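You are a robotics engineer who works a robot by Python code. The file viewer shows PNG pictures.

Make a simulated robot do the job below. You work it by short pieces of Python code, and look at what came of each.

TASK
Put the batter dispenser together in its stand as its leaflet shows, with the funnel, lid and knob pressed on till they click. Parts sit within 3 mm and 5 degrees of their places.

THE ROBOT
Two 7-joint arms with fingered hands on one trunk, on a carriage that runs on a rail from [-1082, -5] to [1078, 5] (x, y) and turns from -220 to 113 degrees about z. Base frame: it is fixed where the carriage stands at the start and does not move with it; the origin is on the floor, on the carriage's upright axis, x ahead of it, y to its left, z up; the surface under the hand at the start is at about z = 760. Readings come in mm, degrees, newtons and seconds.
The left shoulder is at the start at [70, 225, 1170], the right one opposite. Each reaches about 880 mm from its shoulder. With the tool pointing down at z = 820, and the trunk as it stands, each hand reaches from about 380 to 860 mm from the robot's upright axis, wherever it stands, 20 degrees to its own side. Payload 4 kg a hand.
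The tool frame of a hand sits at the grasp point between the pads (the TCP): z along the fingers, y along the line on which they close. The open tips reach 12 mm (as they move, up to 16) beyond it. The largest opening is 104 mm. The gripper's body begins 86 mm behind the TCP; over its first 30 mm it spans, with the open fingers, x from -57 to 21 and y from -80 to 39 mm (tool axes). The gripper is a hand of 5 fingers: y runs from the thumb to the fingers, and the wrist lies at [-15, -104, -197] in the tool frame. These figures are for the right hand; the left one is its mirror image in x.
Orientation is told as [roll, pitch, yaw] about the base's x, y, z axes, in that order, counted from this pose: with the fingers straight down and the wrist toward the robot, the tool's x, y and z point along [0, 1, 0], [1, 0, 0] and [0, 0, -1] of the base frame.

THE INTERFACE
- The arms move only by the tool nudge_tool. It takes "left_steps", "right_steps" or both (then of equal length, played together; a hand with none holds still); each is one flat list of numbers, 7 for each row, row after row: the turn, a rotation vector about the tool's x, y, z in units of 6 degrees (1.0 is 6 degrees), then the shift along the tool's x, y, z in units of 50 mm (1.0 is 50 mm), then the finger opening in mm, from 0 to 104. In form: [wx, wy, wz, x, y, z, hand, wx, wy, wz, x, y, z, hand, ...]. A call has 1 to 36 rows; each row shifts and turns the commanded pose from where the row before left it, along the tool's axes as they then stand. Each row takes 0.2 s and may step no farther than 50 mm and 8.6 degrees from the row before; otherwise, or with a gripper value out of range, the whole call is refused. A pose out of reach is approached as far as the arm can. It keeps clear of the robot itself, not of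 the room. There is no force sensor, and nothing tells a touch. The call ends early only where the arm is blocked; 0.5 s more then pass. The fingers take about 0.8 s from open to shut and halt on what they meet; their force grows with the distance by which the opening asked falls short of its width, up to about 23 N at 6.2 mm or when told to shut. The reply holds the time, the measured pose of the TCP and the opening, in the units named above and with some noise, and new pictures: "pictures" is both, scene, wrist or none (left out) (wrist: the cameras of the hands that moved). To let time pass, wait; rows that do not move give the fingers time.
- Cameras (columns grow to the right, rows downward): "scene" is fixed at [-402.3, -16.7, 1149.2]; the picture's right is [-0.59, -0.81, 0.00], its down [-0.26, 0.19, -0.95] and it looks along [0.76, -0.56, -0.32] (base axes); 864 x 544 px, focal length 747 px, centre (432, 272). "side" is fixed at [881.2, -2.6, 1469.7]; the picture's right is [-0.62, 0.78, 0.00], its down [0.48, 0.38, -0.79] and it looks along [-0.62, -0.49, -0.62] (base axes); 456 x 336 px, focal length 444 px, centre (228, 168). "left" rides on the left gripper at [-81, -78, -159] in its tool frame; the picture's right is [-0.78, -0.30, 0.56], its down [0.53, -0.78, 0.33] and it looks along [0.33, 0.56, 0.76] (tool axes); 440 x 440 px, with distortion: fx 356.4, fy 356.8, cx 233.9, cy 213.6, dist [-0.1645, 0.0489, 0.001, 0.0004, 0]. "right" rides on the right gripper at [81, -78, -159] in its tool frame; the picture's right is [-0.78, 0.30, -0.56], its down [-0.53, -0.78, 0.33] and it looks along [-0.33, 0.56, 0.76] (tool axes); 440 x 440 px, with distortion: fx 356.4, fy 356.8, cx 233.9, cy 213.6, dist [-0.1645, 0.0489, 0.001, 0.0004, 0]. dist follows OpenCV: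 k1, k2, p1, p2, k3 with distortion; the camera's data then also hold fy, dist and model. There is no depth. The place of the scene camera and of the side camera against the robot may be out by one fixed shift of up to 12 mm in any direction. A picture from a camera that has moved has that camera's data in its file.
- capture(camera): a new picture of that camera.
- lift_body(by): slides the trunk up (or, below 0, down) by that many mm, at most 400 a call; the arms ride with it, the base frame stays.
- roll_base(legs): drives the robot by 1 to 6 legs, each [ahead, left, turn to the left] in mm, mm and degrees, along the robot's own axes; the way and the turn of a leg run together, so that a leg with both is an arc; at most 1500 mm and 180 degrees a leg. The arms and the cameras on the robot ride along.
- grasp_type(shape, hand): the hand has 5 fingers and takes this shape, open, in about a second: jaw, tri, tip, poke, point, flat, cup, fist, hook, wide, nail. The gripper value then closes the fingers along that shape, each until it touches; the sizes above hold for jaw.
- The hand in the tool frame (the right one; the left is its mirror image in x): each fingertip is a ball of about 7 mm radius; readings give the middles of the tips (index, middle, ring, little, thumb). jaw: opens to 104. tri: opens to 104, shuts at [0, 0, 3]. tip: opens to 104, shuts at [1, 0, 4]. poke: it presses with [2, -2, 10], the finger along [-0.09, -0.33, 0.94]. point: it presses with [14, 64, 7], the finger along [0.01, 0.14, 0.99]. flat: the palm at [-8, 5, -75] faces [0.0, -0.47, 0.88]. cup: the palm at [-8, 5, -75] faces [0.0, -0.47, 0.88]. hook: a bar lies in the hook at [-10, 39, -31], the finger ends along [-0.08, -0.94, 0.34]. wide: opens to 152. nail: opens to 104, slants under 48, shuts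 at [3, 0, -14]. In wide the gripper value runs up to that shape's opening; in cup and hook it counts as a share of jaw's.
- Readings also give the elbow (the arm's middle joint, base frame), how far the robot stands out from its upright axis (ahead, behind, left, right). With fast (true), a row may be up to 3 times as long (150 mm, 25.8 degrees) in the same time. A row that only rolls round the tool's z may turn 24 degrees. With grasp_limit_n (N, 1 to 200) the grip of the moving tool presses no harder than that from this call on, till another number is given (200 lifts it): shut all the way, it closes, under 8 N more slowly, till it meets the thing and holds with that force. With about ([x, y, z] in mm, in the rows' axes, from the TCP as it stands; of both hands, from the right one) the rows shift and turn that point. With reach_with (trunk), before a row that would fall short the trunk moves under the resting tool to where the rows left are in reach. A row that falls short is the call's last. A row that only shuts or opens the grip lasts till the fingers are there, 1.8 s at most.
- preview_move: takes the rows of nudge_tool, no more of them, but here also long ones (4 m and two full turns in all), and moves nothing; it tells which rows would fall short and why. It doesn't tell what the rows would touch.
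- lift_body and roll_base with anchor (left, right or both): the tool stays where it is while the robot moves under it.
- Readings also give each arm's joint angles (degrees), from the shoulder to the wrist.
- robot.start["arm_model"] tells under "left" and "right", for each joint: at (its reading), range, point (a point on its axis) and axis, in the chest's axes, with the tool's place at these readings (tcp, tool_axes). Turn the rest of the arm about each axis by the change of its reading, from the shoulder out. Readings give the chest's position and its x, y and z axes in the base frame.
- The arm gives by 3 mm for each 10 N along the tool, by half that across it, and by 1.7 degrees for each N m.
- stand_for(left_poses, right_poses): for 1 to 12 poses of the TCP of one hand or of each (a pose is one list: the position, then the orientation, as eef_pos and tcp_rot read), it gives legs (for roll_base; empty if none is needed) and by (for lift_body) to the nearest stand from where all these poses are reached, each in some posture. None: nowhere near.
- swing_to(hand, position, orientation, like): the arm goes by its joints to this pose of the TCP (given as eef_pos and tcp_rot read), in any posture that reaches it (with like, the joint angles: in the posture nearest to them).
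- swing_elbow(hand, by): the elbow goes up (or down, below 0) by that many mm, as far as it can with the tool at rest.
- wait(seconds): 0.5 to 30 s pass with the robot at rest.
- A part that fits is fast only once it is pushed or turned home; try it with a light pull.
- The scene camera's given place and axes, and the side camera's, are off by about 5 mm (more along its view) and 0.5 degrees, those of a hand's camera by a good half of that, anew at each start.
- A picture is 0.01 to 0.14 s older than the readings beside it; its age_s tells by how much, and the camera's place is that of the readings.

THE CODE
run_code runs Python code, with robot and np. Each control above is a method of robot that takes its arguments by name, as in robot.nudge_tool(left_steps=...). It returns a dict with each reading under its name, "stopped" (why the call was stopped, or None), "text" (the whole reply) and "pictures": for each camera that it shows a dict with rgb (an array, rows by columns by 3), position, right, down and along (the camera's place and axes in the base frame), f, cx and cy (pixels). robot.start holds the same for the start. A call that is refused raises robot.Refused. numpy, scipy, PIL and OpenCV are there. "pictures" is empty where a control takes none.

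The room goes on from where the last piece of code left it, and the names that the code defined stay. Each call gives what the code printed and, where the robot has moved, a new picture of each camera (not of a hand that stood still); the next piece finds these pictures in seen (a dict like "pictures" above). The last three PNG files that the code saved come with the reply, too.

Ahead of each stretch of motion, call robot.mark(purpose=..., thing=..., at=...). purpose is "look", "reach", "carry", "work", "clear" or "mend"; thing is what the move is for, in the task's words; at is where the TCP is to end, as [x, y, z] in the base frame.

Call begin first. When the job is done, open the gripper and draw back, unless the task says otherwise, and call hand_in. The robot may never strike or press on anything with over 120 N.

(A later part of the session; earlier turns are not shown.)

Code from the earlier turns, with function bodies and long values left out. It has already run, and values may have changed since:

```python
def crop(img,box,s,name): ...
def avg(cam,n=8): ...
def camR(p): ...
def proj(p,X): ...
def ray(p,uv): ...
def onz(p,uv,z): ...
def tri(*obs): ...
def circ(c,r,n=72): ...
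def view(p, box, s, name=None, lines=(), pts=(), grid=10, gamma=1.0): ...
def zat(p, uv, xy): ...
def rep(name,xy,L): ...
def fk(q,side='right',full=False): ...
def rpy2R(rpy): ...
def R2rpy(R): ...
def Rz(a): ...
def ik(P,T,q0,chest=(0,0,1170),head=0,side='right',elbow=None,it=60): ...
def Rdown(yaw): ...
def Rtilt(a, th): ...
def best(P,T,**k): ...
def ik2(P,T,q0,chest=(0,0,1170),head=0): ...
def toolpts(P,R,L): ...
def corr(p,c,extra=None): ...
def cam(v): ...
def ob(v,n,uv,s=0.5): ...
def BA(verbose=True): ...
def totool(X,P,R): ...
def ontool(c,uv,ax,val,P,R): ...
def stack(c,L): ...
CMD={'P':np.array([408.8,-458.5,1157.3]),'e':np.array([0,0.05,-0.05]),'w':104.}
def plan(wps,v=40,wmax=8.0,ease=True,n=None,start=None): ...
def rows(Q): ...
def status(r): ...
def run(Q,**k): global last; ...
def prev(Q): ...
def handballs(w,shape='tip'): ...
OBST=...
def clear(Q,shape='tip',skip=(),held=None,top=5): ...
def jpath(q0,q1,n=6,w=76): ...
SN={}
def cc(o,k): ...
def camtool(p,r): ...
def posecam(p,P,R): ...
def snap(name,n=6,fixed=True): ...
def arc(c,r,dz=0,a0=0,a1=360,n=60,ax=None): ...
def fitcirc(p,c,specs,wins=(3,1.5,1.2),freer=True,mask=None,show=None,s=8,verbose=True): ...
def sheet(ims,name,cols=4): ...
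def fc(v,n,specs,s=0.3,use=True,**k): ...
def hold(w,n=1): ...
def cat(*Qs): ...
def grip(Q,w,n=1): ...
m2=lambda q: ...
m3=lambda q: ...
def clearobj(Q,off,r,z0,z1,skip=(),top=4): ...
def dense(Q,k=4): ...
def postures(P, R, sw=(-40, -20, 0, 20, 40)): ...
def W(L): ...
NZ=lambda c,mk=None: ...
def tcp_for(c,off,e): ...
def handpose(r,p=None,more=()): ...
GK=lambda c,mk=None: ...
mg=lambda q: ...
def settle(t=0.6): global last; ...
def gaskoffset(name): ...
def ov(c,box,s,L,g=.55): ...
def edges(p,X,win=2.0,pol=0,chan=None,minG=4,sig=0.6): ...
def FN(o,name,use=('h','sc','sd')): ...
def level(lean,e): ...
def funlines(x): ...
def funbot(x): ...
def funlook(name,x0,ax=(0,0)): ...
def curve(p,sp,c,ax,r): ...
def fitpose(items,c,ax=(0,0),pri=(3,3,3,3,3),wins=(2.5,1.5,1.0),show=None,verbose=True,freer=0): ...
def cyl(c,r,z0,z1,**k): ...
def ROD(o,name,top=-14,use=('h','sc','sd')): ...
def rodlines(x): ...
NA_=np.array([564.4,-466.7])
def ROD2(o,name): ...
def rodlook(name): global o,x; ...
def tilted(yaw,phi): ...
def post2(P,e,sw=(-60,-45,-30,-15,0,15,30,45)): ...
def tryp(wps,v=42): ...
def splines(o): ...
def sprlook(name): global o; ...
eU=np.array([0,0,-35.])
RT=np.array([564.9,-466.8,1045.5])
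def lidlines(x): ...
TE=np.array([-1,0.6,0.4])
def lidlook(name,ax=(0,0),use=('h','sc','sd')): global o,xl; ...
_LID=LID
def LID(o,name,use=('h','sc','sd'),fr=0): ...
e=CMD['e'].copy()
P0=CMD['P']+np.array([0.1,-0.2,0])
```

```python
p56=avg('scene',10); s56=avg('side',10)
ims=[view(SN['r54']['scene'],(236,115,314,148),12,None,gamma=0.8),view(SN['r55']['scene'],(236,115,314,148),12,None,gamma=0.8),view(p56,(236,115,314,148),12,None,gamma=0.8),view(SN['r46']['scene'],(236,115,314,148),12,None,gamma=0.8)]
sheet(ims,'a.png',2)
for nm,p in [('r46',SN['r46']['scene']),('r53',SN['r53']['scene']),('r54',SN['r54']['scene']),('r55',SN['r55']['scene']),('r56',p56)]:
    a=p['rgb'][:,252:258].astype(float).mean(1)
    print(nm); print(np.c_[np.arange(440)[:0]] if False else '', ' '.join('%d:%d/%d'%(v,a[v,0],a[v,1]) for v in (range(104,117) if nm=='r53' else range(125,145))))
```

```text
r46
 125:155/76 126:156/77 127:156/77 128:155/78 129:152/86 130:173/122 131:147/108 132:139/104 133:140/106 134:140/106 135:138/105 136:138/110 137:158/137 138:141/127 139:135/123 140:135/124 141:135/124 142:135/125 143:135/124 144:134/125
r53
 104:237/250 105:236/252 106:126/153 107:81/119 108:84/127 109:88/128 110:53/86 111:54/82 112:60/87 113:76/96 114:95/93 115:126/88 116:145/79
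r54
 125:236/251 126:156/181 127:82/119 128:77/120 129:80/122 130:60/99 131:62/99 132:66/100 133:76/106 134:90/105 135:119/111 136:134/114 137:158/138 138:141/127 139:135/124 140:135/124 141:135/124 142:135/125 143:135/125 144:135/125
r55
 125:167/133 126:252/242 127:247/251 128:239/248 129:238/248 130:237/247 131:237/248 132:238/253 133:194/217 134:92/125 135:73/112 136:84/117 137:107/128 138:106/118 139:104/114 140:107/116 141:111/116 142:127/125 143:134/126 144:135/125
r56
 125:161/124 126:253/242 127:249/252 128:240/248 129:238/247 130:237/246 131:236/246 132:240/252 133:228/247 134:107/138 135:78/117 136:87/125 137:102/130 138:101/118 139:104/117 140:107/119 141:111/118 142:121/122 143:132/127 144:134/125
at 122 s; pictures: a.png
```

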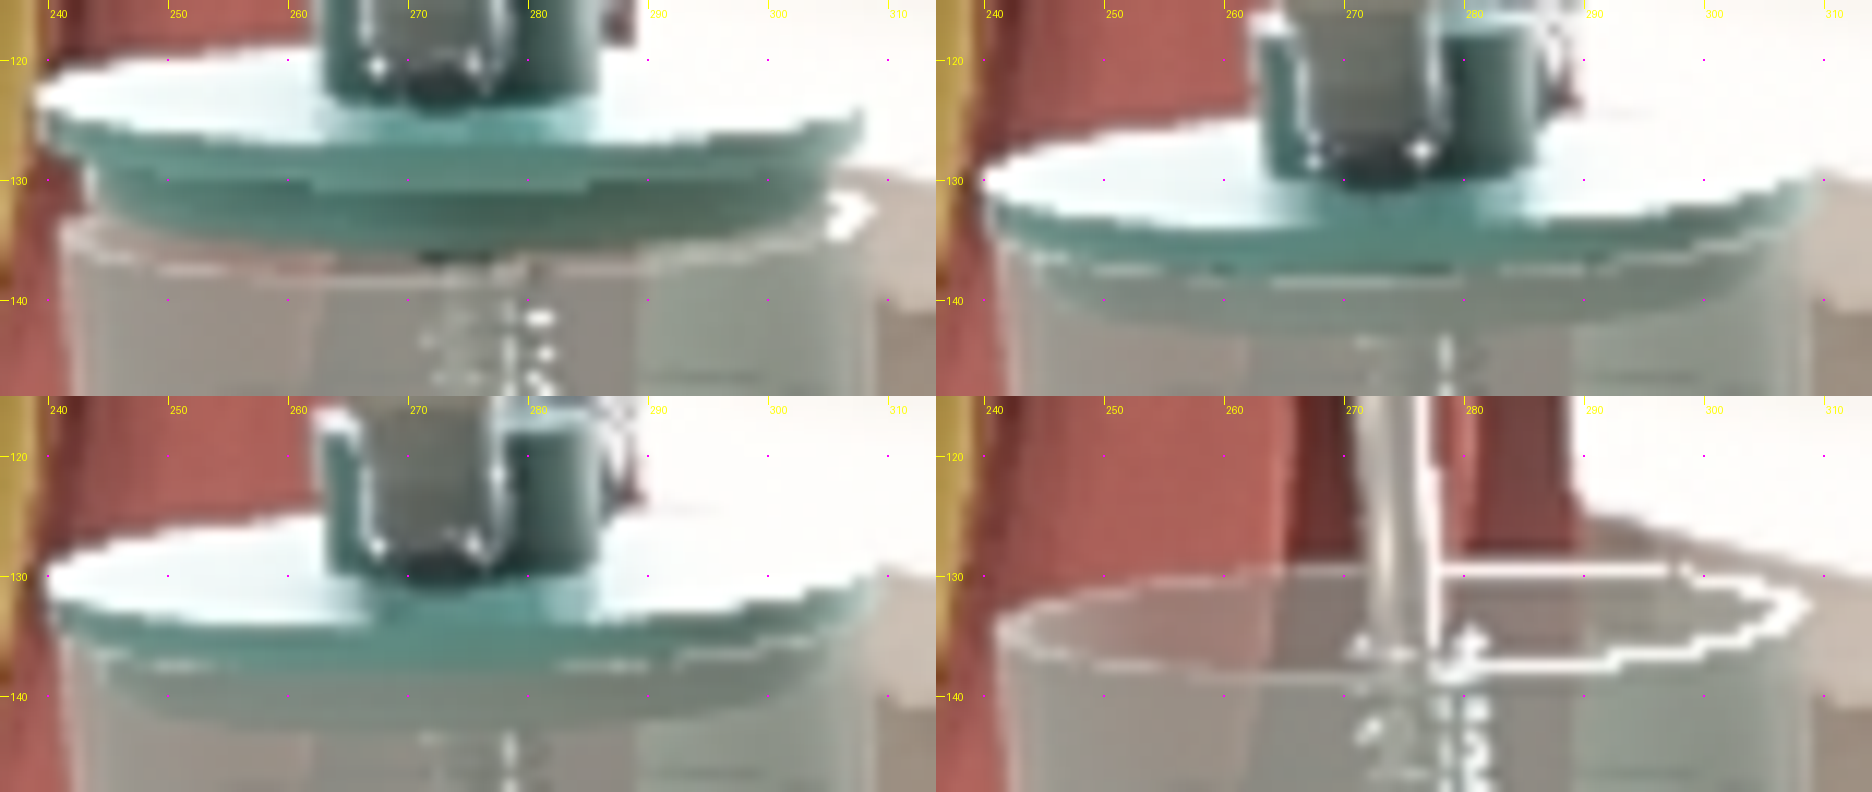

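```python
e=level((-0.3,0.3),CMD['e']); e=CMD['e'].copy(); P0=CMD['P']+np.array([-0.3,0,0])
run(W([(P0+[0,0,-2],e,0),(P0+[0,0,-4],e,0)]))
lidlook('r57')
p57=avg('scene',10)
sheet([view(p56,(236,115,314,148),12,None,gamma=0.8),view(p57,(236,115,314,148),12,None,gamma=0.8)],'b.png',2)
a=p57['rgb'][:,252:258].astype(float).mean(1); print(' '.join('%d:%d/%d'%(v,a[v,0],a[v,1]) for v in range(125,145)))
```

```text
t 122.4 stopped None pos [564.2, -466.7, 1019.1] rot [1.6, -1.1, -34.8] err [ 0.6  -0.94 11.83] w 24.5 q [49.5, 47.5, -39.2, 73.1, 32.6, -71.2, 49.2] chest [-113.5, 0.7, 1317.7]
   tips [[8.1, 17.9, 3.8], [-9.3, 17.9, 3.6], [-25.6, -4.5, -65.0], [-37.1, -5.2, -69.8], [-0.2, -19.8, 2.5]]
r57 hand [ 565.06 -466.18 1017.87] [  1.62  -1.02 -34.8 ] minus cmd [ 1.47 -0.42 10.6 ]
  pose c [ 565.36 -466.04 1022.87] lean [-0.    0.07] r  n [54, 16, 15, 18, 0, 21, 26, 20, 20, 20, 18] mad 0.11
plug bottom centre [ 565.36 -466.07  993.17] in hand [ 0.42  0.25 -4.99]
125:143/92 126:196/171 127:251/247 128:244/249 129:238/248 130:235/246 131:235/246 132:237/249 133:235/251 134:176/202 135:88/124 136:76/117 137:85/120 138:98/121 139:103/119 140:105/118 141:108/121 142:112/119 143:128/126 144:133/126
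at 122 s; pictures: scene, side, a.png, b.png
```

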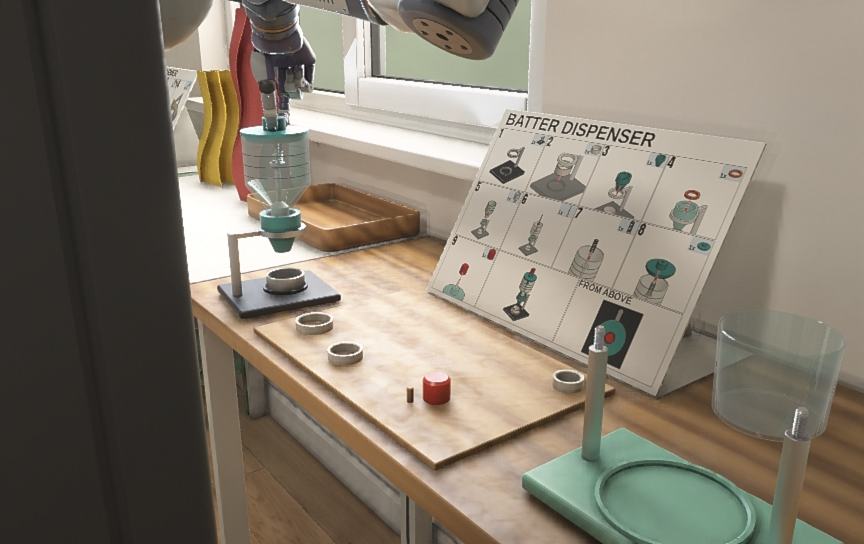

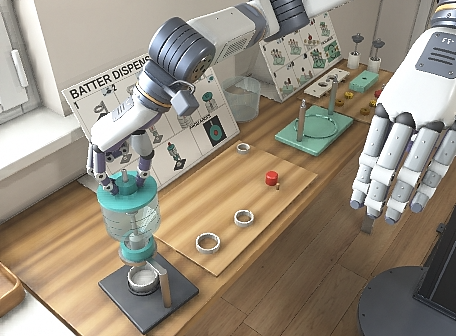

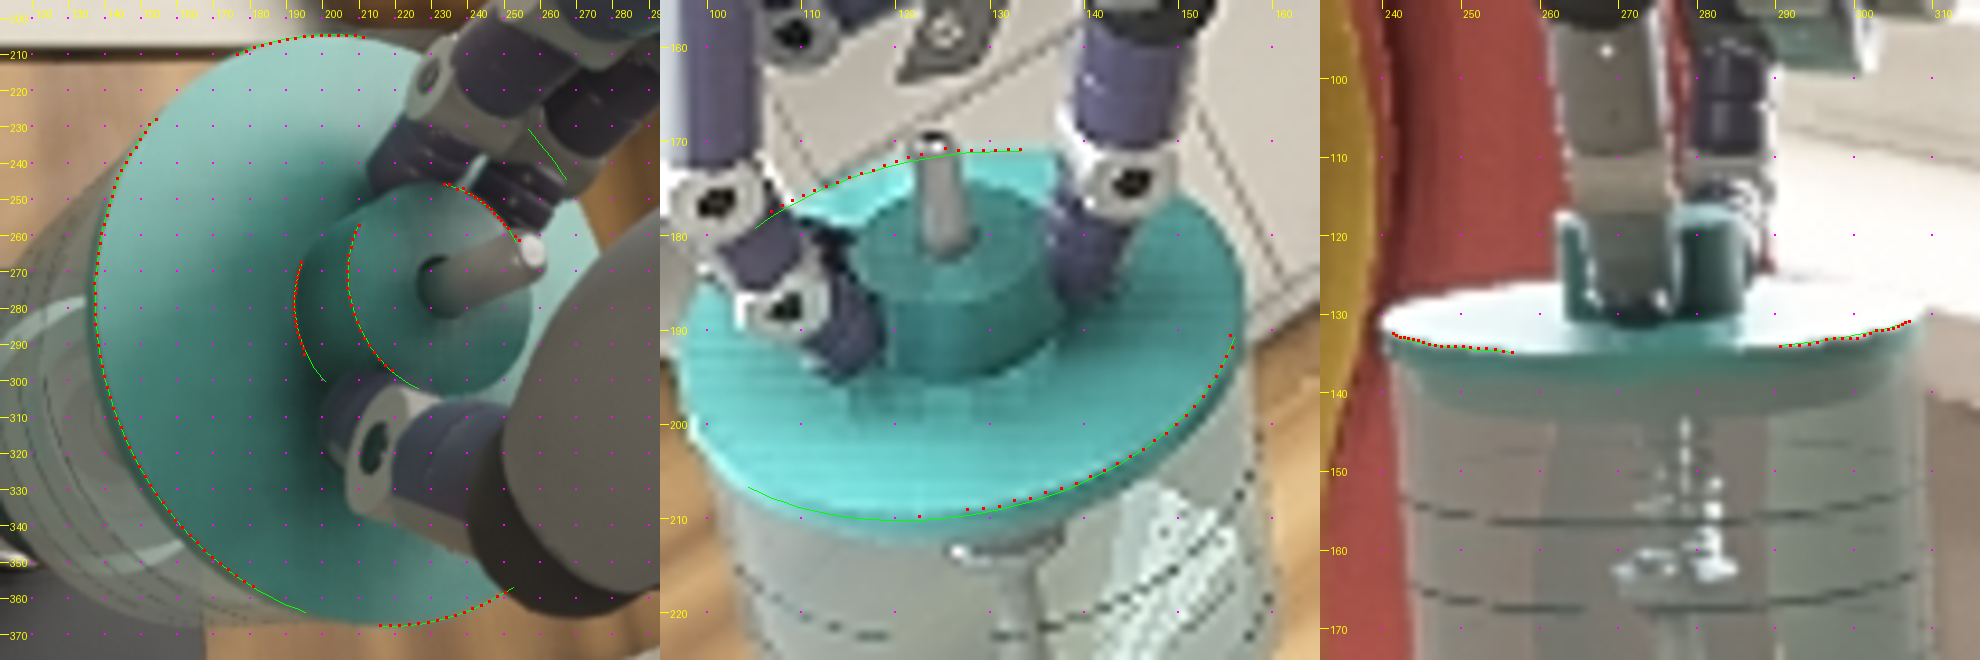

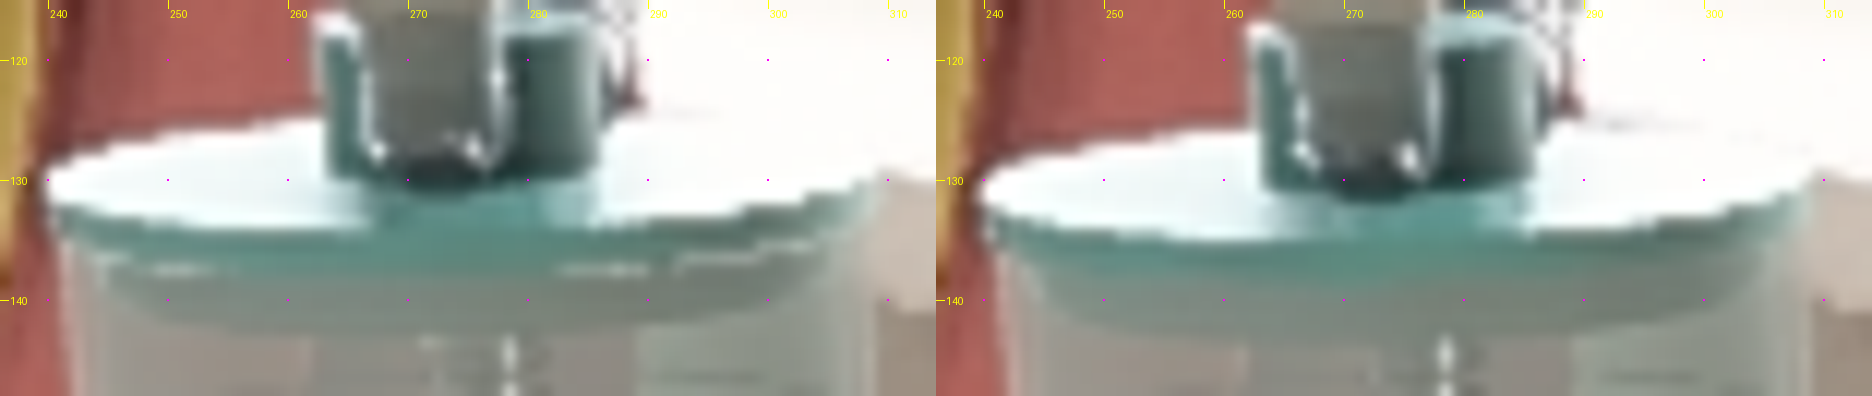

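```python
e=CMD['e'].copy(); Pseat=np.array([564.2,-466.0,1018.6])
run(W([(Pseat+[-0.3,0,-7],e,0),(Pseat+[-0.1,0,-2],e,0),(Pseat+[0,0,2],e,0),(Pseat+[0,0,5],e,0)]))
lidlook('r58')
p58=avg('scene',8)
sheet([view(p57,(225,100,325,260),6,None,gamma=0.8),view(p58,(225,100,325,260),6,None,gamma=0.8)],'b.png',2)
```

```text
t 123.7 stopped None pos [564.4, -466.8, 1022.0] rot [1.2, -0.6, -34.8] err [ 0.2 -0.8 -1.6] w 24.0 q [49.9, 47.6, -39.1, 73.5, 32.8, -72.4, 48.9] chest [-110.5, -0.7, 1317.0]
   tips [[8.1, 17.9, 3.8], [-10.7, 16.3, 3.1], [-25.6, -4.5, -65.0], [-37.1, -5.2, -69.8], [1.6, -20.9, 3.0]]
r58 hand [ 564.86 -466.62 1021.2 ] [  1.23  -0.59 -34.82] minus cmd [ 0.66 -0.62 -2.4 ]
  pose c [ 565.15 -466.28 1025.14] lean [-0.3   0.37] r  n [55, 16, 16, 19, 0, 19, 33, 20, 20, 19, 17] mad 0.10
plug bottom centre [ 565.3  -466.47  995.44] in hand [ 0.52  0.09 -3.93]
at 124 s; pictures: scene, side, a.png, b.png
```

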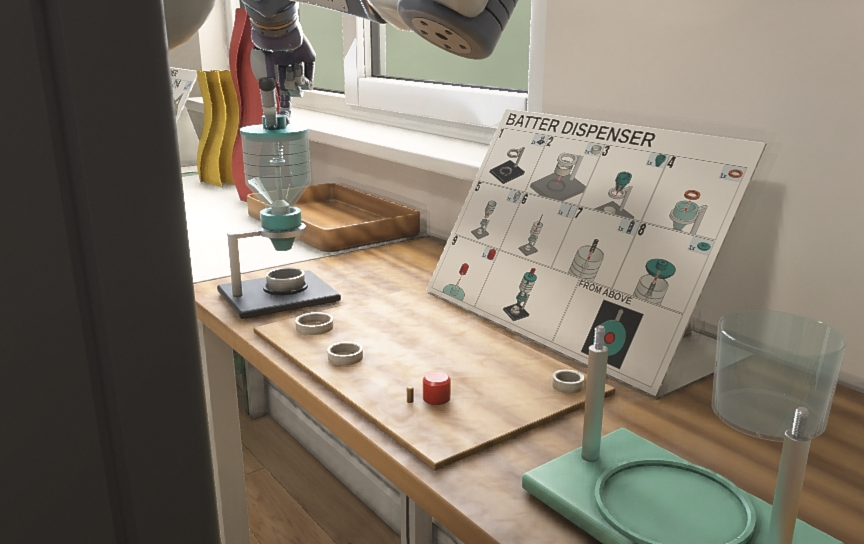

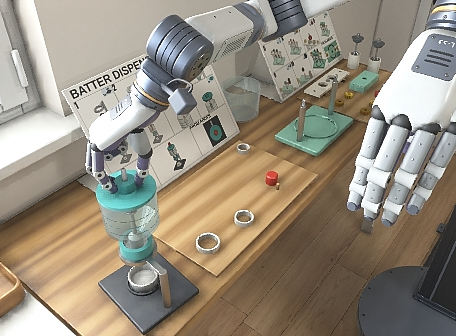

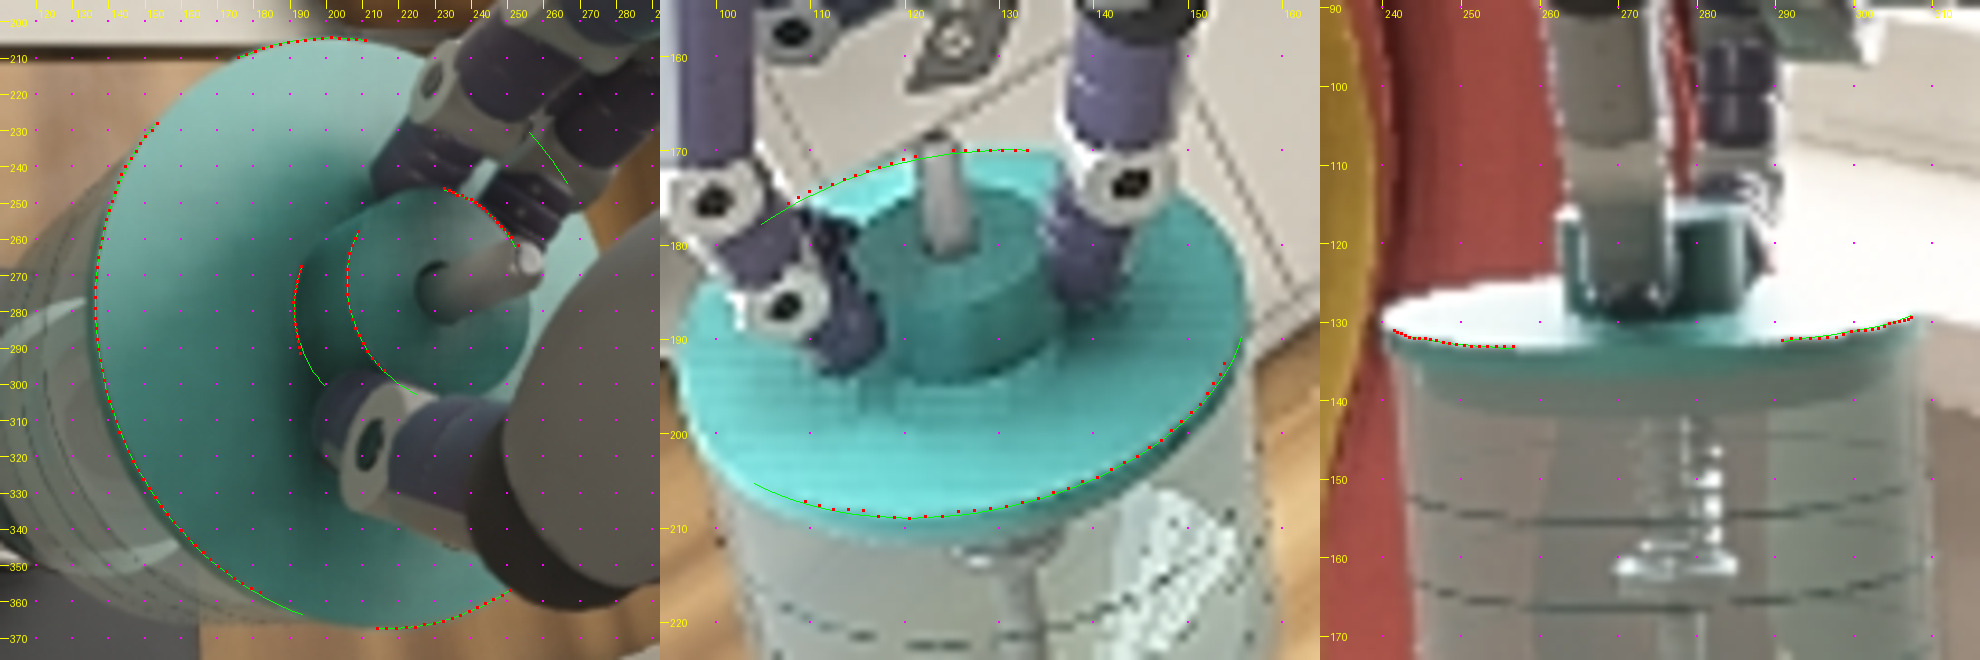

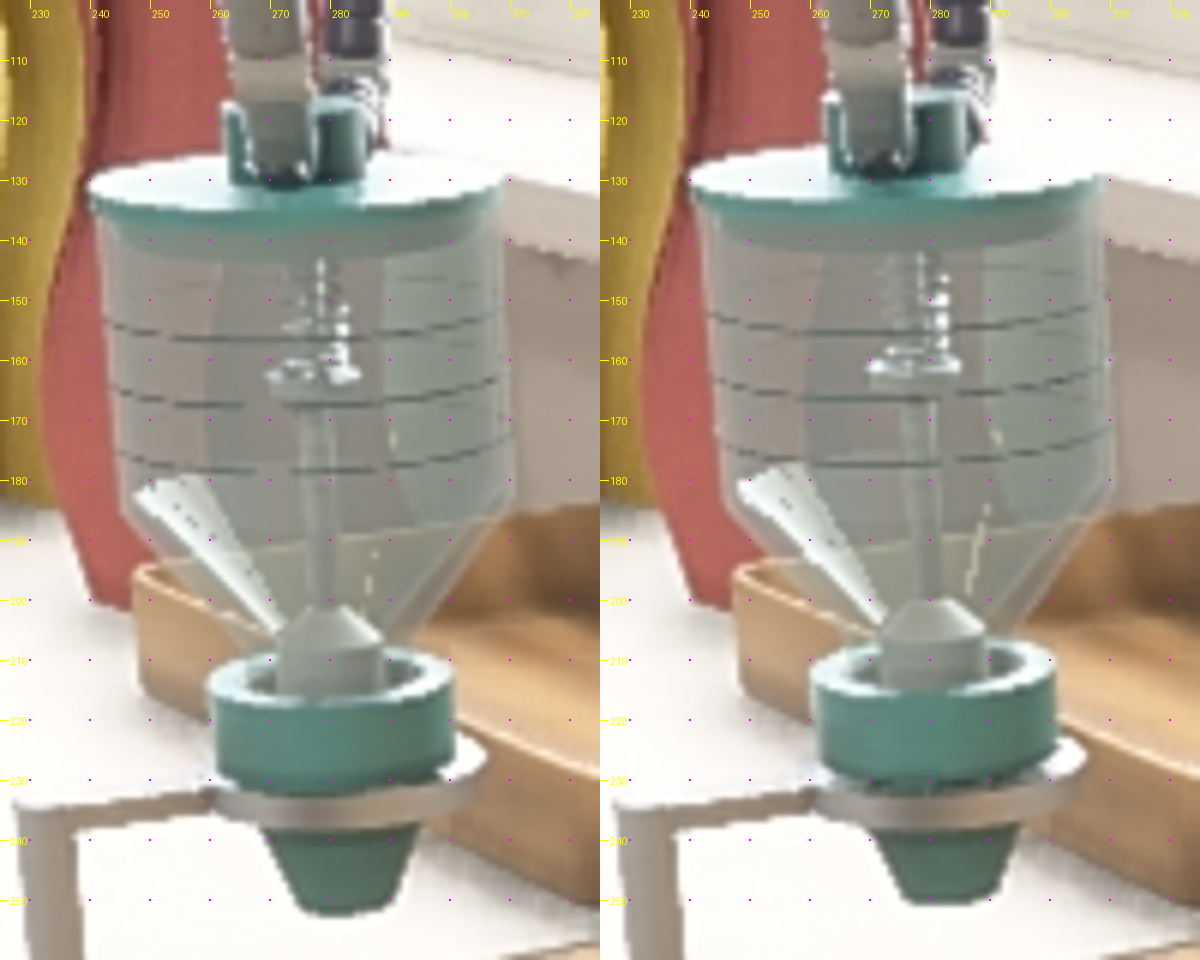

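```python
e=CMD['e'].copy()
Ps=np.array([563.9,-465.8,1018.6])
KN=np.array([163.3,-448.2,792.2]); OBST['knob']=(163.3,-448.2,14.5,760,792.2); OBST['pin']=(175.5,-422.5,4,760,784)
OBST['funnel']=(564.8,-466.4,47,930,1006); OBST['boss']=(564.8,-466.4,16,1000,1023)
Q1=W([(Ps+[0,0,2.5],e,0),(Ps,e,0)])
Q2=cat(W([(Ps,e,36),(Ps+[0,0,0.5],e,44)]),plan([(Ps+[0,0,25],e,46),(Ps+[-3,0,46],e,46)],v=25,start=dict(P=Ps+[0,0,.5],e=e,w=44.)))
pv=prev(cat(Q1,Q2)); assert 'every row' in pv['text']
robot.mark(purpose='carry',thing='lid',at=[float(v) for v in Ps])
run(Q1)
robot.mark(purpose='clear',thing='lid',at=[float(v) for v in Q2[-1][:3]])
run(Q2)
o=snap('r59'); sh=[]
c=cam('r59'); csc=cc(o,'scene'); csd=cc(o,'side')
xl=np.array([564.8,-466.4,1022.9,0,0])
LL=lidlines(xl)[:4]+[(l,(255,255,0)) for l in stack(RT,[(4,1045.5)])]+[(L,(0,255,255)) for L in stack(NA_,[(28.8,888.6)])]
sheet([view(c,(100,210,270,380),5.5,None,lines=LL,gamma=0.8),view(csc,(225,90,325,260),5.5,None,lines=LL)],'a.png',2)
```

```text
8 rows: every row is in reach
right fingertips at the last pose, as now bent (base frame): [[581.0, -470.0, 1060.0], [569.0, -484.0, 1060.0], [542.0, -485.0, 1128.0], [533.0, -494.0, 1133.0], [545.0, -454.0, 1060.0]]
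t 124.8 stopped None pos [563.4, -466.9, 1019.2] rot [1.3, -0.7, -34.8] err [-0.5 -1.1  0.6] w 22.7 q [50.6, 48.2, -40.9, 73.4, 33.6, -71.7, 49.8] chest [-110.4, -0.1, 1316.9]
   tips [[10.0, 18.1, 4.8], [-9.9, 17.7, 4.3], [-25.6, -4.5, -65.0], [-37.1, -5.2, -69.8], [0.4, -20.1, 2.9]]
t 127.3 stopped None pos [560.8, -465.5, 1063.0] rot [1.2, -1.1, -34.8] err [-0.1  0.3 -1.6] w 45.7 q [53.5, 49.5, -39.5, 76.7, 34.8, -77.0, 48.6] chest [-110.4, -0.1, 1316.8]
   tips [[9.2, 30.1, 4.1], [-9.5, 29.9, 4.4], [-25.1, -7.3, -55.0], [-35.3, -8.6, -61.3], [0.2, -30.3, 3.1]]
r59 hand [ 561.56 -465.47 1063.22] [  1.19  -1.06 -34.82] minus cmd [ 0.66  0.33 -1.38]
at 127 s; pictures: scene, right, side, a.png
```

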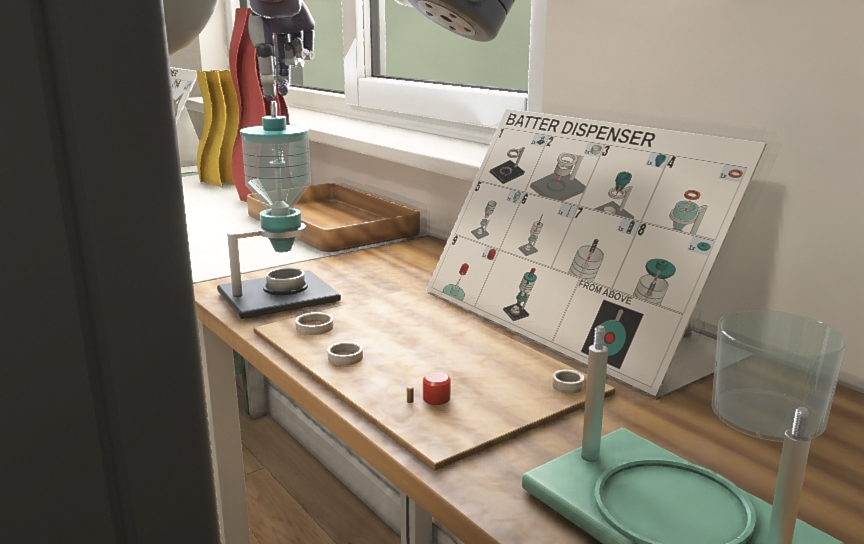

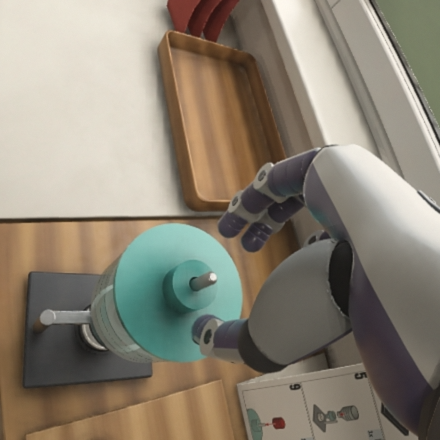

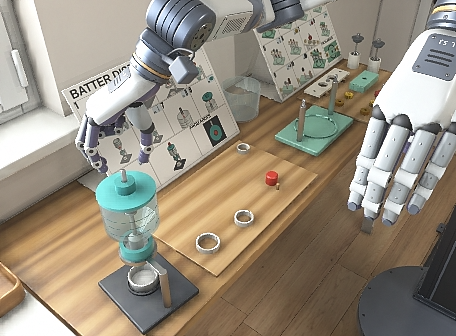

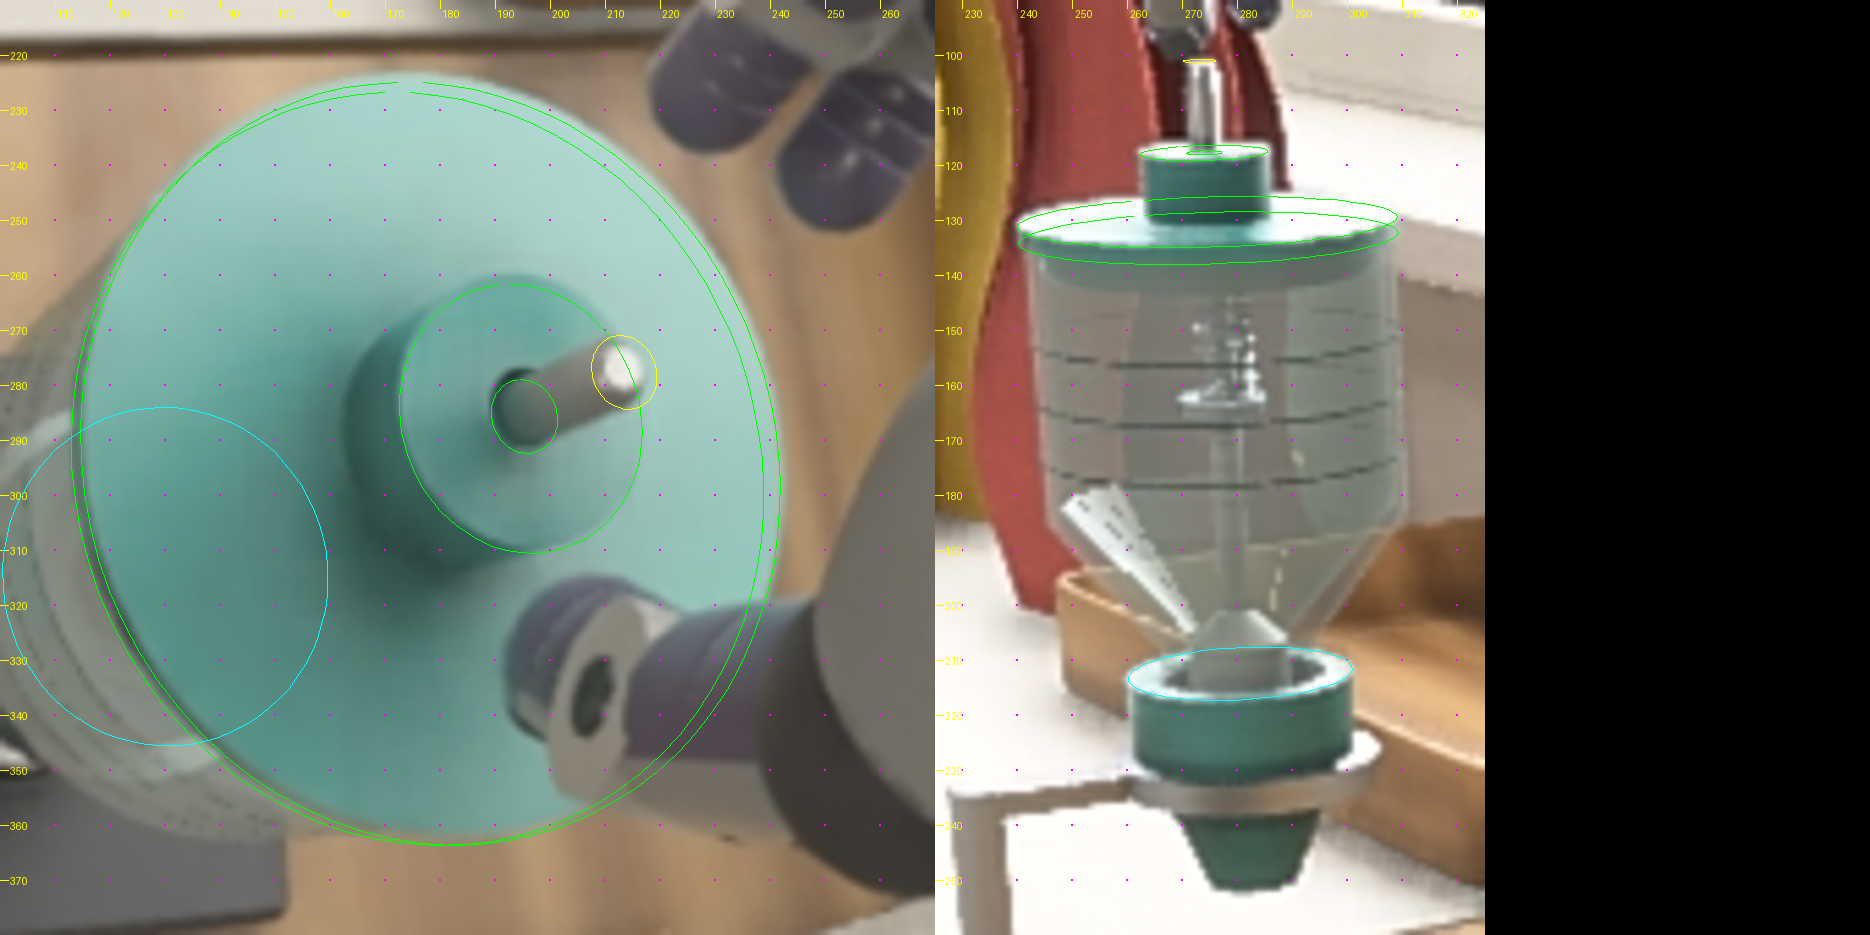

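```python
sh=[]
it=[(c,dict(r=47,dz=-17,a=(45,150),n=60,minG=2,pol=-1,chan=np.array([0,.5,.5]),ws=.7)),(c,dict(r=47,dz=-17,a=(-110,22),n=60,minG=2,pol=-1,chan=TE)),(c,dict(r=47,dz=-17,a=(165,190),n=16,minG=2,pol=-1,chan=TE)),
    (c,dict(r=16,dz=0,a=(50,150),n=24,minG=1.5,pol=-1,ws=.7))]+[l for l in _LID(o,'r59',('sd','sc')) if l[1]['r']!=4.65]+cyl(csc,16,-14,-3,minG=2)
xl=fitpose(it,xl[:3]+[.7,0,0],pri=(2,2,2,3,3))
xr=fitpose(cyl(c,4,-17,-5,minG=1.5)+cyl(csc,4,-18,-5,minG=2)+cyl(csd,4,-14,-4,minG=2,ws=.5),RT+[.5,0,0],pri=(2,2,0.01,0.05,0.05),show=sh)
sheet(sh,'a.png',3)
Pg=tcp_for([KN[0],KN[1],786.7],(0,0.4,0),eU); print(Pg)
Q=plan([((520,-464,1066),eU,46),((430,-458,1020),eU,46),((230,-450,890),eU,46),(Pg+[0,0,30],eU,46)],v=46)
pv=prev(Q); clear(dense(Q),'tri'); print(np.round(Q,1))
Q2=cat(Q,W([(Pg,eU,40),(Pg+[0,0,30],eU,0),((330,-455,930),eU,0),((470,-460,1060),eU,0),((565,-467,1075),eU,0),((565,-467,1040),eU,0)])); prev(Q2);
```

```text
pose c [ 565.65 -466.7  1023.35] lean [-0.32  0.02] r  n [60, 60, 16, 24, 23, 37, 20, 20, 21, 16] mad 0.10
  pose c [ 565.4  -467.48 1045.5 ] lean [-0. -0.] r  n [24, 24, 24, 24, 14, 0] mad 0.15
[ 162.97 -447.97  786.7 ]
13 rows: every row is in reach
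right fingertips at the last pose, as now bent (base frame): [[193.0, -459.0, 813.0], [182.0, -473.0, 813.0], [143.0, -465.0, 872.0], [136.0, -474.0, 879.0], [137.0, -431.0, 814.0]]
clear [('rod', (9.2, 4)), ('knob', (16.2, 51)), ('boss', (29.3, 5)), ('funnel', (33.9, 12)), ('pin', (35.4, 51))]
[[ 545.8 -465.2 1065.6    0.6   -0.5  -35.    46. ]
 [ 513.4 -463.6 1065.6    0.     0.   -35.    46. ]
 [ 473.9 -460.9 1049.2    0.     0.   -35.    46. ]
 [ 438.2 -458.5 1024.9    0.     0.   -35.    46. ]
 [ 400.7 -456.6 1003.4    0.     0.   -35.    46. ]
 [ 363.2 -454.9  981.9    0.     0.   -35.    46. ]
 [ 326.2 -453.4  959.6    0.     0.   -35.    46. ]
 [ 290.  -452.1  935.9    0.     0.   -35.    46. ]
 [ 255.1 -450.8  910.5    0.     0.   -35.    46. ]
 [ 221.9 -449.7  882.8    0.     0.   -35.    46. ]
 [ 191.9 -448.8  851.7    0.     0.   -35.    46. ]
 [ 172.4 -448.2  828.5    0.     0.   -35.    46. ]
 [ 163.  -448.   816.7    0.     0.   -35.    46. ]]
19 rows: every row is in reach
right fingertips at the last pose, as now bent (base frame): [[595.0, -478.0, 1035.0], [585.0, -492.0, 1035.0], [545.0, -484.0, 1094.0], [538.0, -493.0, 1101.0], [540.0, -450.0, 1036.0]]
at 127 s; pictures: scene, side, a.png
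```

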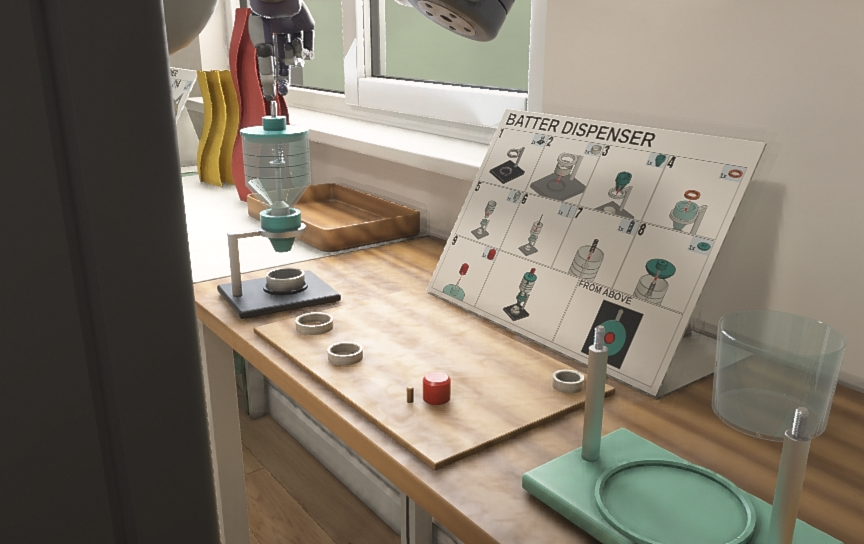

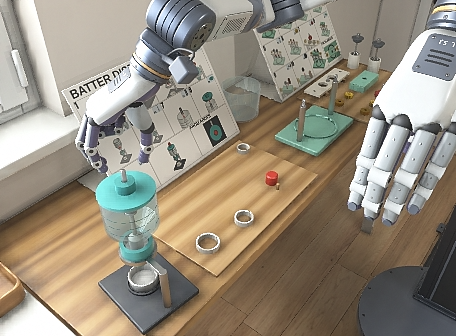

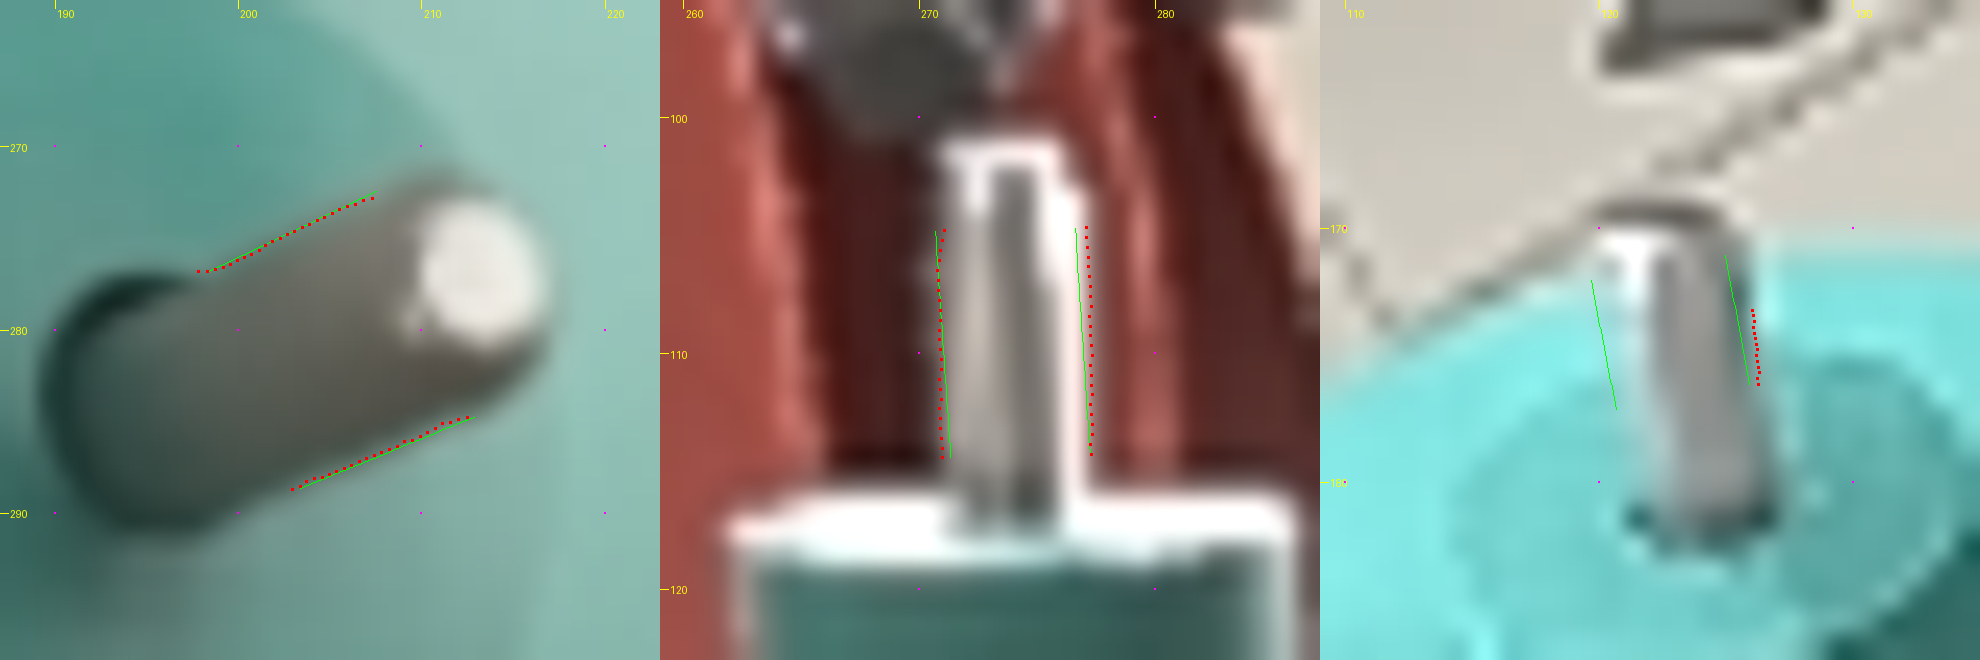

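```python
RT=np.array([565.2,-467.1,1045.5]); OBST['rod']=(565.2,-467.1,4,900,1046)
Q[0][2]+=2.5; Q[1][2]+=2
robot.mark(purpose='reach',thing='knob',at=[float(v) for v in Pg])
run(Q)
o=snap('r60')
c=cam('r60'); LL=stack(KN,[(11.7,792.2),(14.4,789.5),(14.4,767.3)])
uv=proj(c,KN)[0].astype(int)
sheet([view(c,(uv[0]-60,uv[1]-50,uv[0]+45,uv[1]+55),8,None,lines=LL,gamma=0.8),view(cc(o,'scene'),(395,330,475,415),10,None,lines=LL)],'a.png',2)
```

```text
t 130.5 stopped None pos [159.2, -450.6, 817.2] rot [0.1, 0.0, -35.0] err [-3.77 -2.63  0.5 ] w 45.7 q [-11.2, 85.2, -57.7, 119.7, -13.4, -54.5, 128.3] chest [-110.2, -0.1, 1316.7]
   tips [[9.2, 30.1, 4.1], [-9.5, 29.9, 4.4], [-25.1, -7.3, -55.0], [-35.3, -8.6, -61.3], [0.2, -30.3, 3.1]]
r60 hand [ 160.23 -449.92  817.02] [  0.05   0.03 -34.96] minus cmd [-2.74 -1.95  0.32]
at 130 s; pictures: scene, right, side, a.png
```

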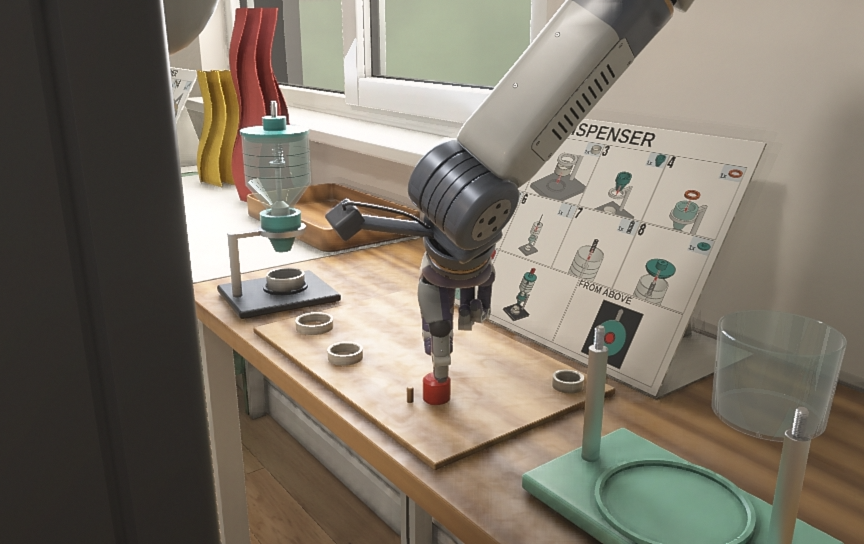

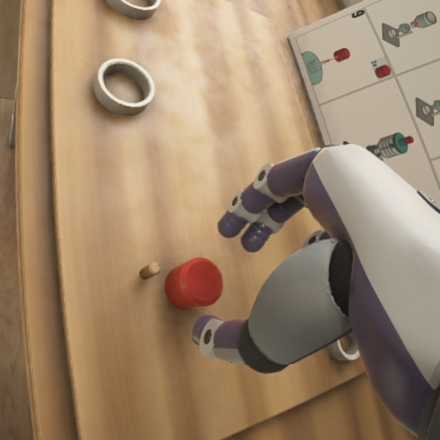

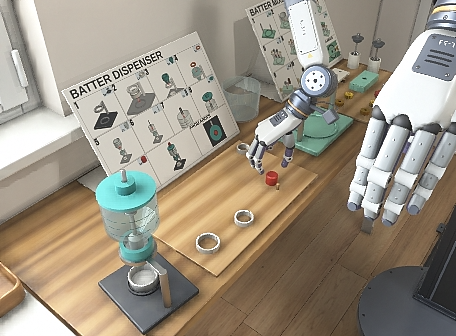

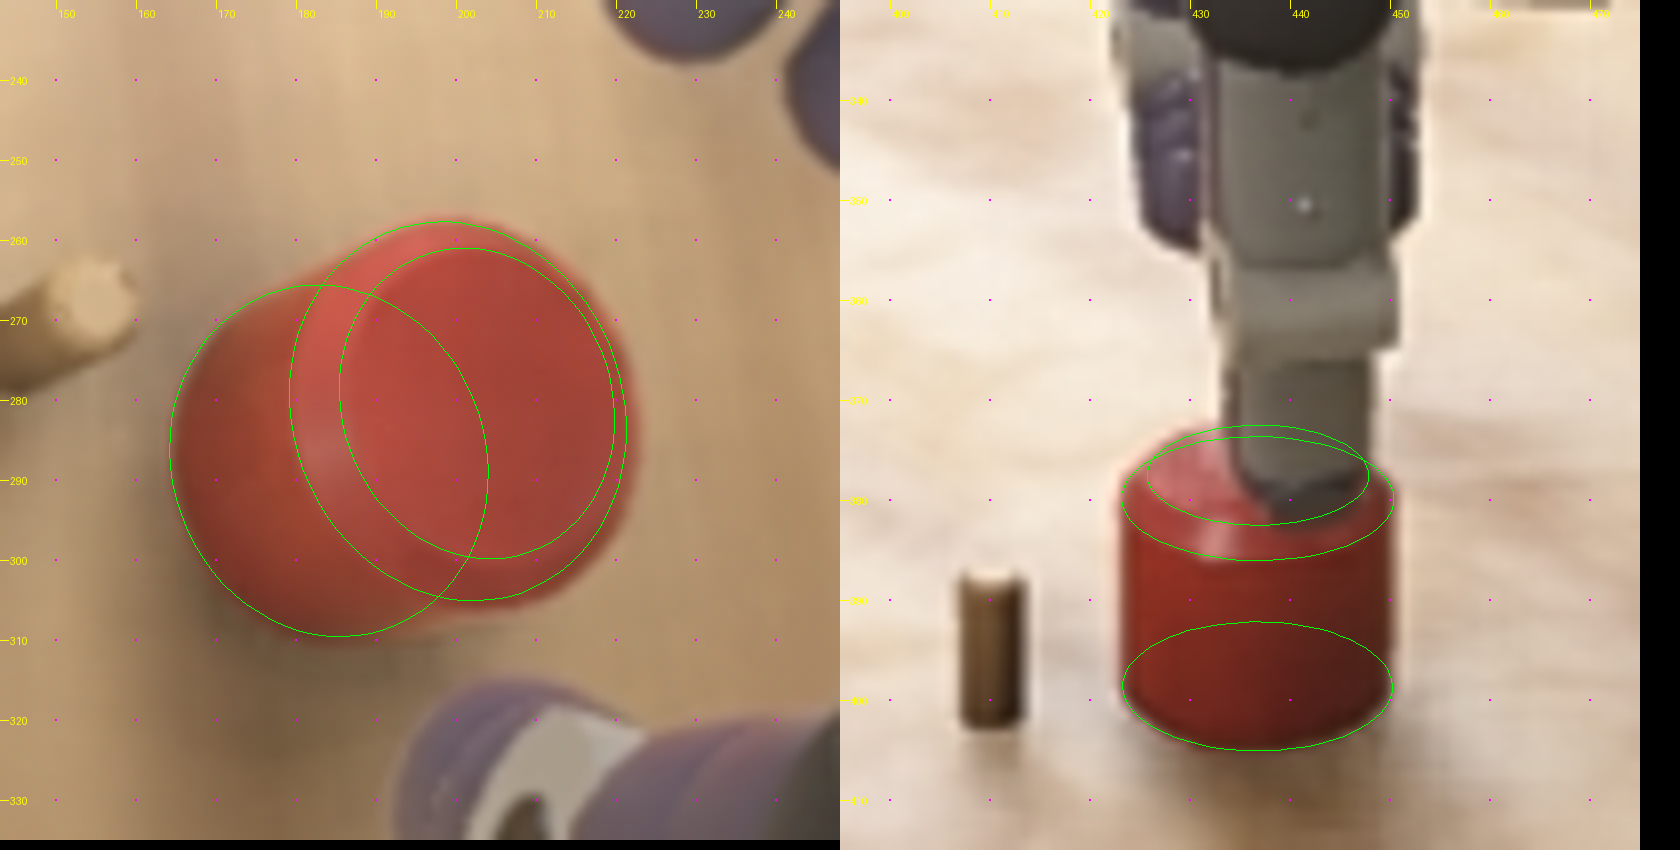

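```python
RE=np.array([1,-1.2,0.2])
def KNOB(o,name,fr=0,use=('h','sc','sd'),held=False):
    c=cam(name); csc=cc(o,'scene'); csd=cc(o,'side'); L=[]
    if 'h' in use:
        L+=[(c,dict(r=14.9,dz=-25,a=(25,170),n=40,minG=2,chan=RE,free=fr)),(c,dict(r=14.9,dz=-2.8,a=(-165,5),n=40,minG=2,chan=RE,free=fr))]
    return L
xk=fitpose(KNOB(o,'r60',fr=1)+cyl(cc(o,'scene'),14.9,-22,-6,minG=2,free=1),KN,pri=(2,2,.3,.01,.01))
KN=xk[:3].copy()
Pg=tcp_for([KN[0],KN[1],786.7],(0,0.4,0),eU); Pc=Pg+np.array([0.8,0.5,0.3])
Q=plan([(Pc,eU,41)],v=14); pv=prev(Q); assert 'every row' in pv['text']
run(Q)
o=snap('r61')
print('knob top in tool',totool(KN,o['P'],o['R']))
c=cam('r61'); LL=stack(KN,[(11.9,792.2),(14.9,789.4),(14.9,767.3)])
uv=proj(c,KN)[0].astype(int)
sheet([view(c,(uv[0]-70,uv[1]-55,uv[0]+45,uv[1]+60),7.5,None,lines=LL,gamma=0.8),view(cc(o,'scene'),(395,330,475,415),10,None,lines=LL)],'a.png',2)
```

```text
pose c [ 162.94 -448.7   792.21] lean [-0.  0.] r [14.62 14.89 13.94 15.19] n [40, 40, 24, 24] mad 0.09
5 rows: every row is in reach
right fingertips at the last pose, as now bent (base frame): [[193.0, -459.0, 783.0], [183.0, -473.0, 783.0], [143.0, -465.0, 842.0], [136.0, -474.0, 849.0], [138.0, -431.0, 784.0]]
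t 131.9 stopped None pos [162.0, -447.9, 787.5] rot [0.1, 0.0, -35.0] err [-1.42  0.07  0.5 ] w 40.8 q [-10.9, 79.9, -57.7, 114.4, -14.8, -53.3, 126.6] chest [-110.3, -0.1, 1316.7]
   tips [[8.7, 26.4, 4.2], [-9.3, 28.0, 4.1], [-25.1, -7.3, -55.0], [-36.0, -8.0, -61.6], [0.7, -27.9, 3.2]]
r61 hand [ 162.66 -447.79  787.25] [  0.04   0.05 -34.91] minus cmd [-0.76  0.18  0.25]
knob top in tool [-0.58  0.75 -4.96]
at 132 s; pictures: scene, right, side, a.png
```

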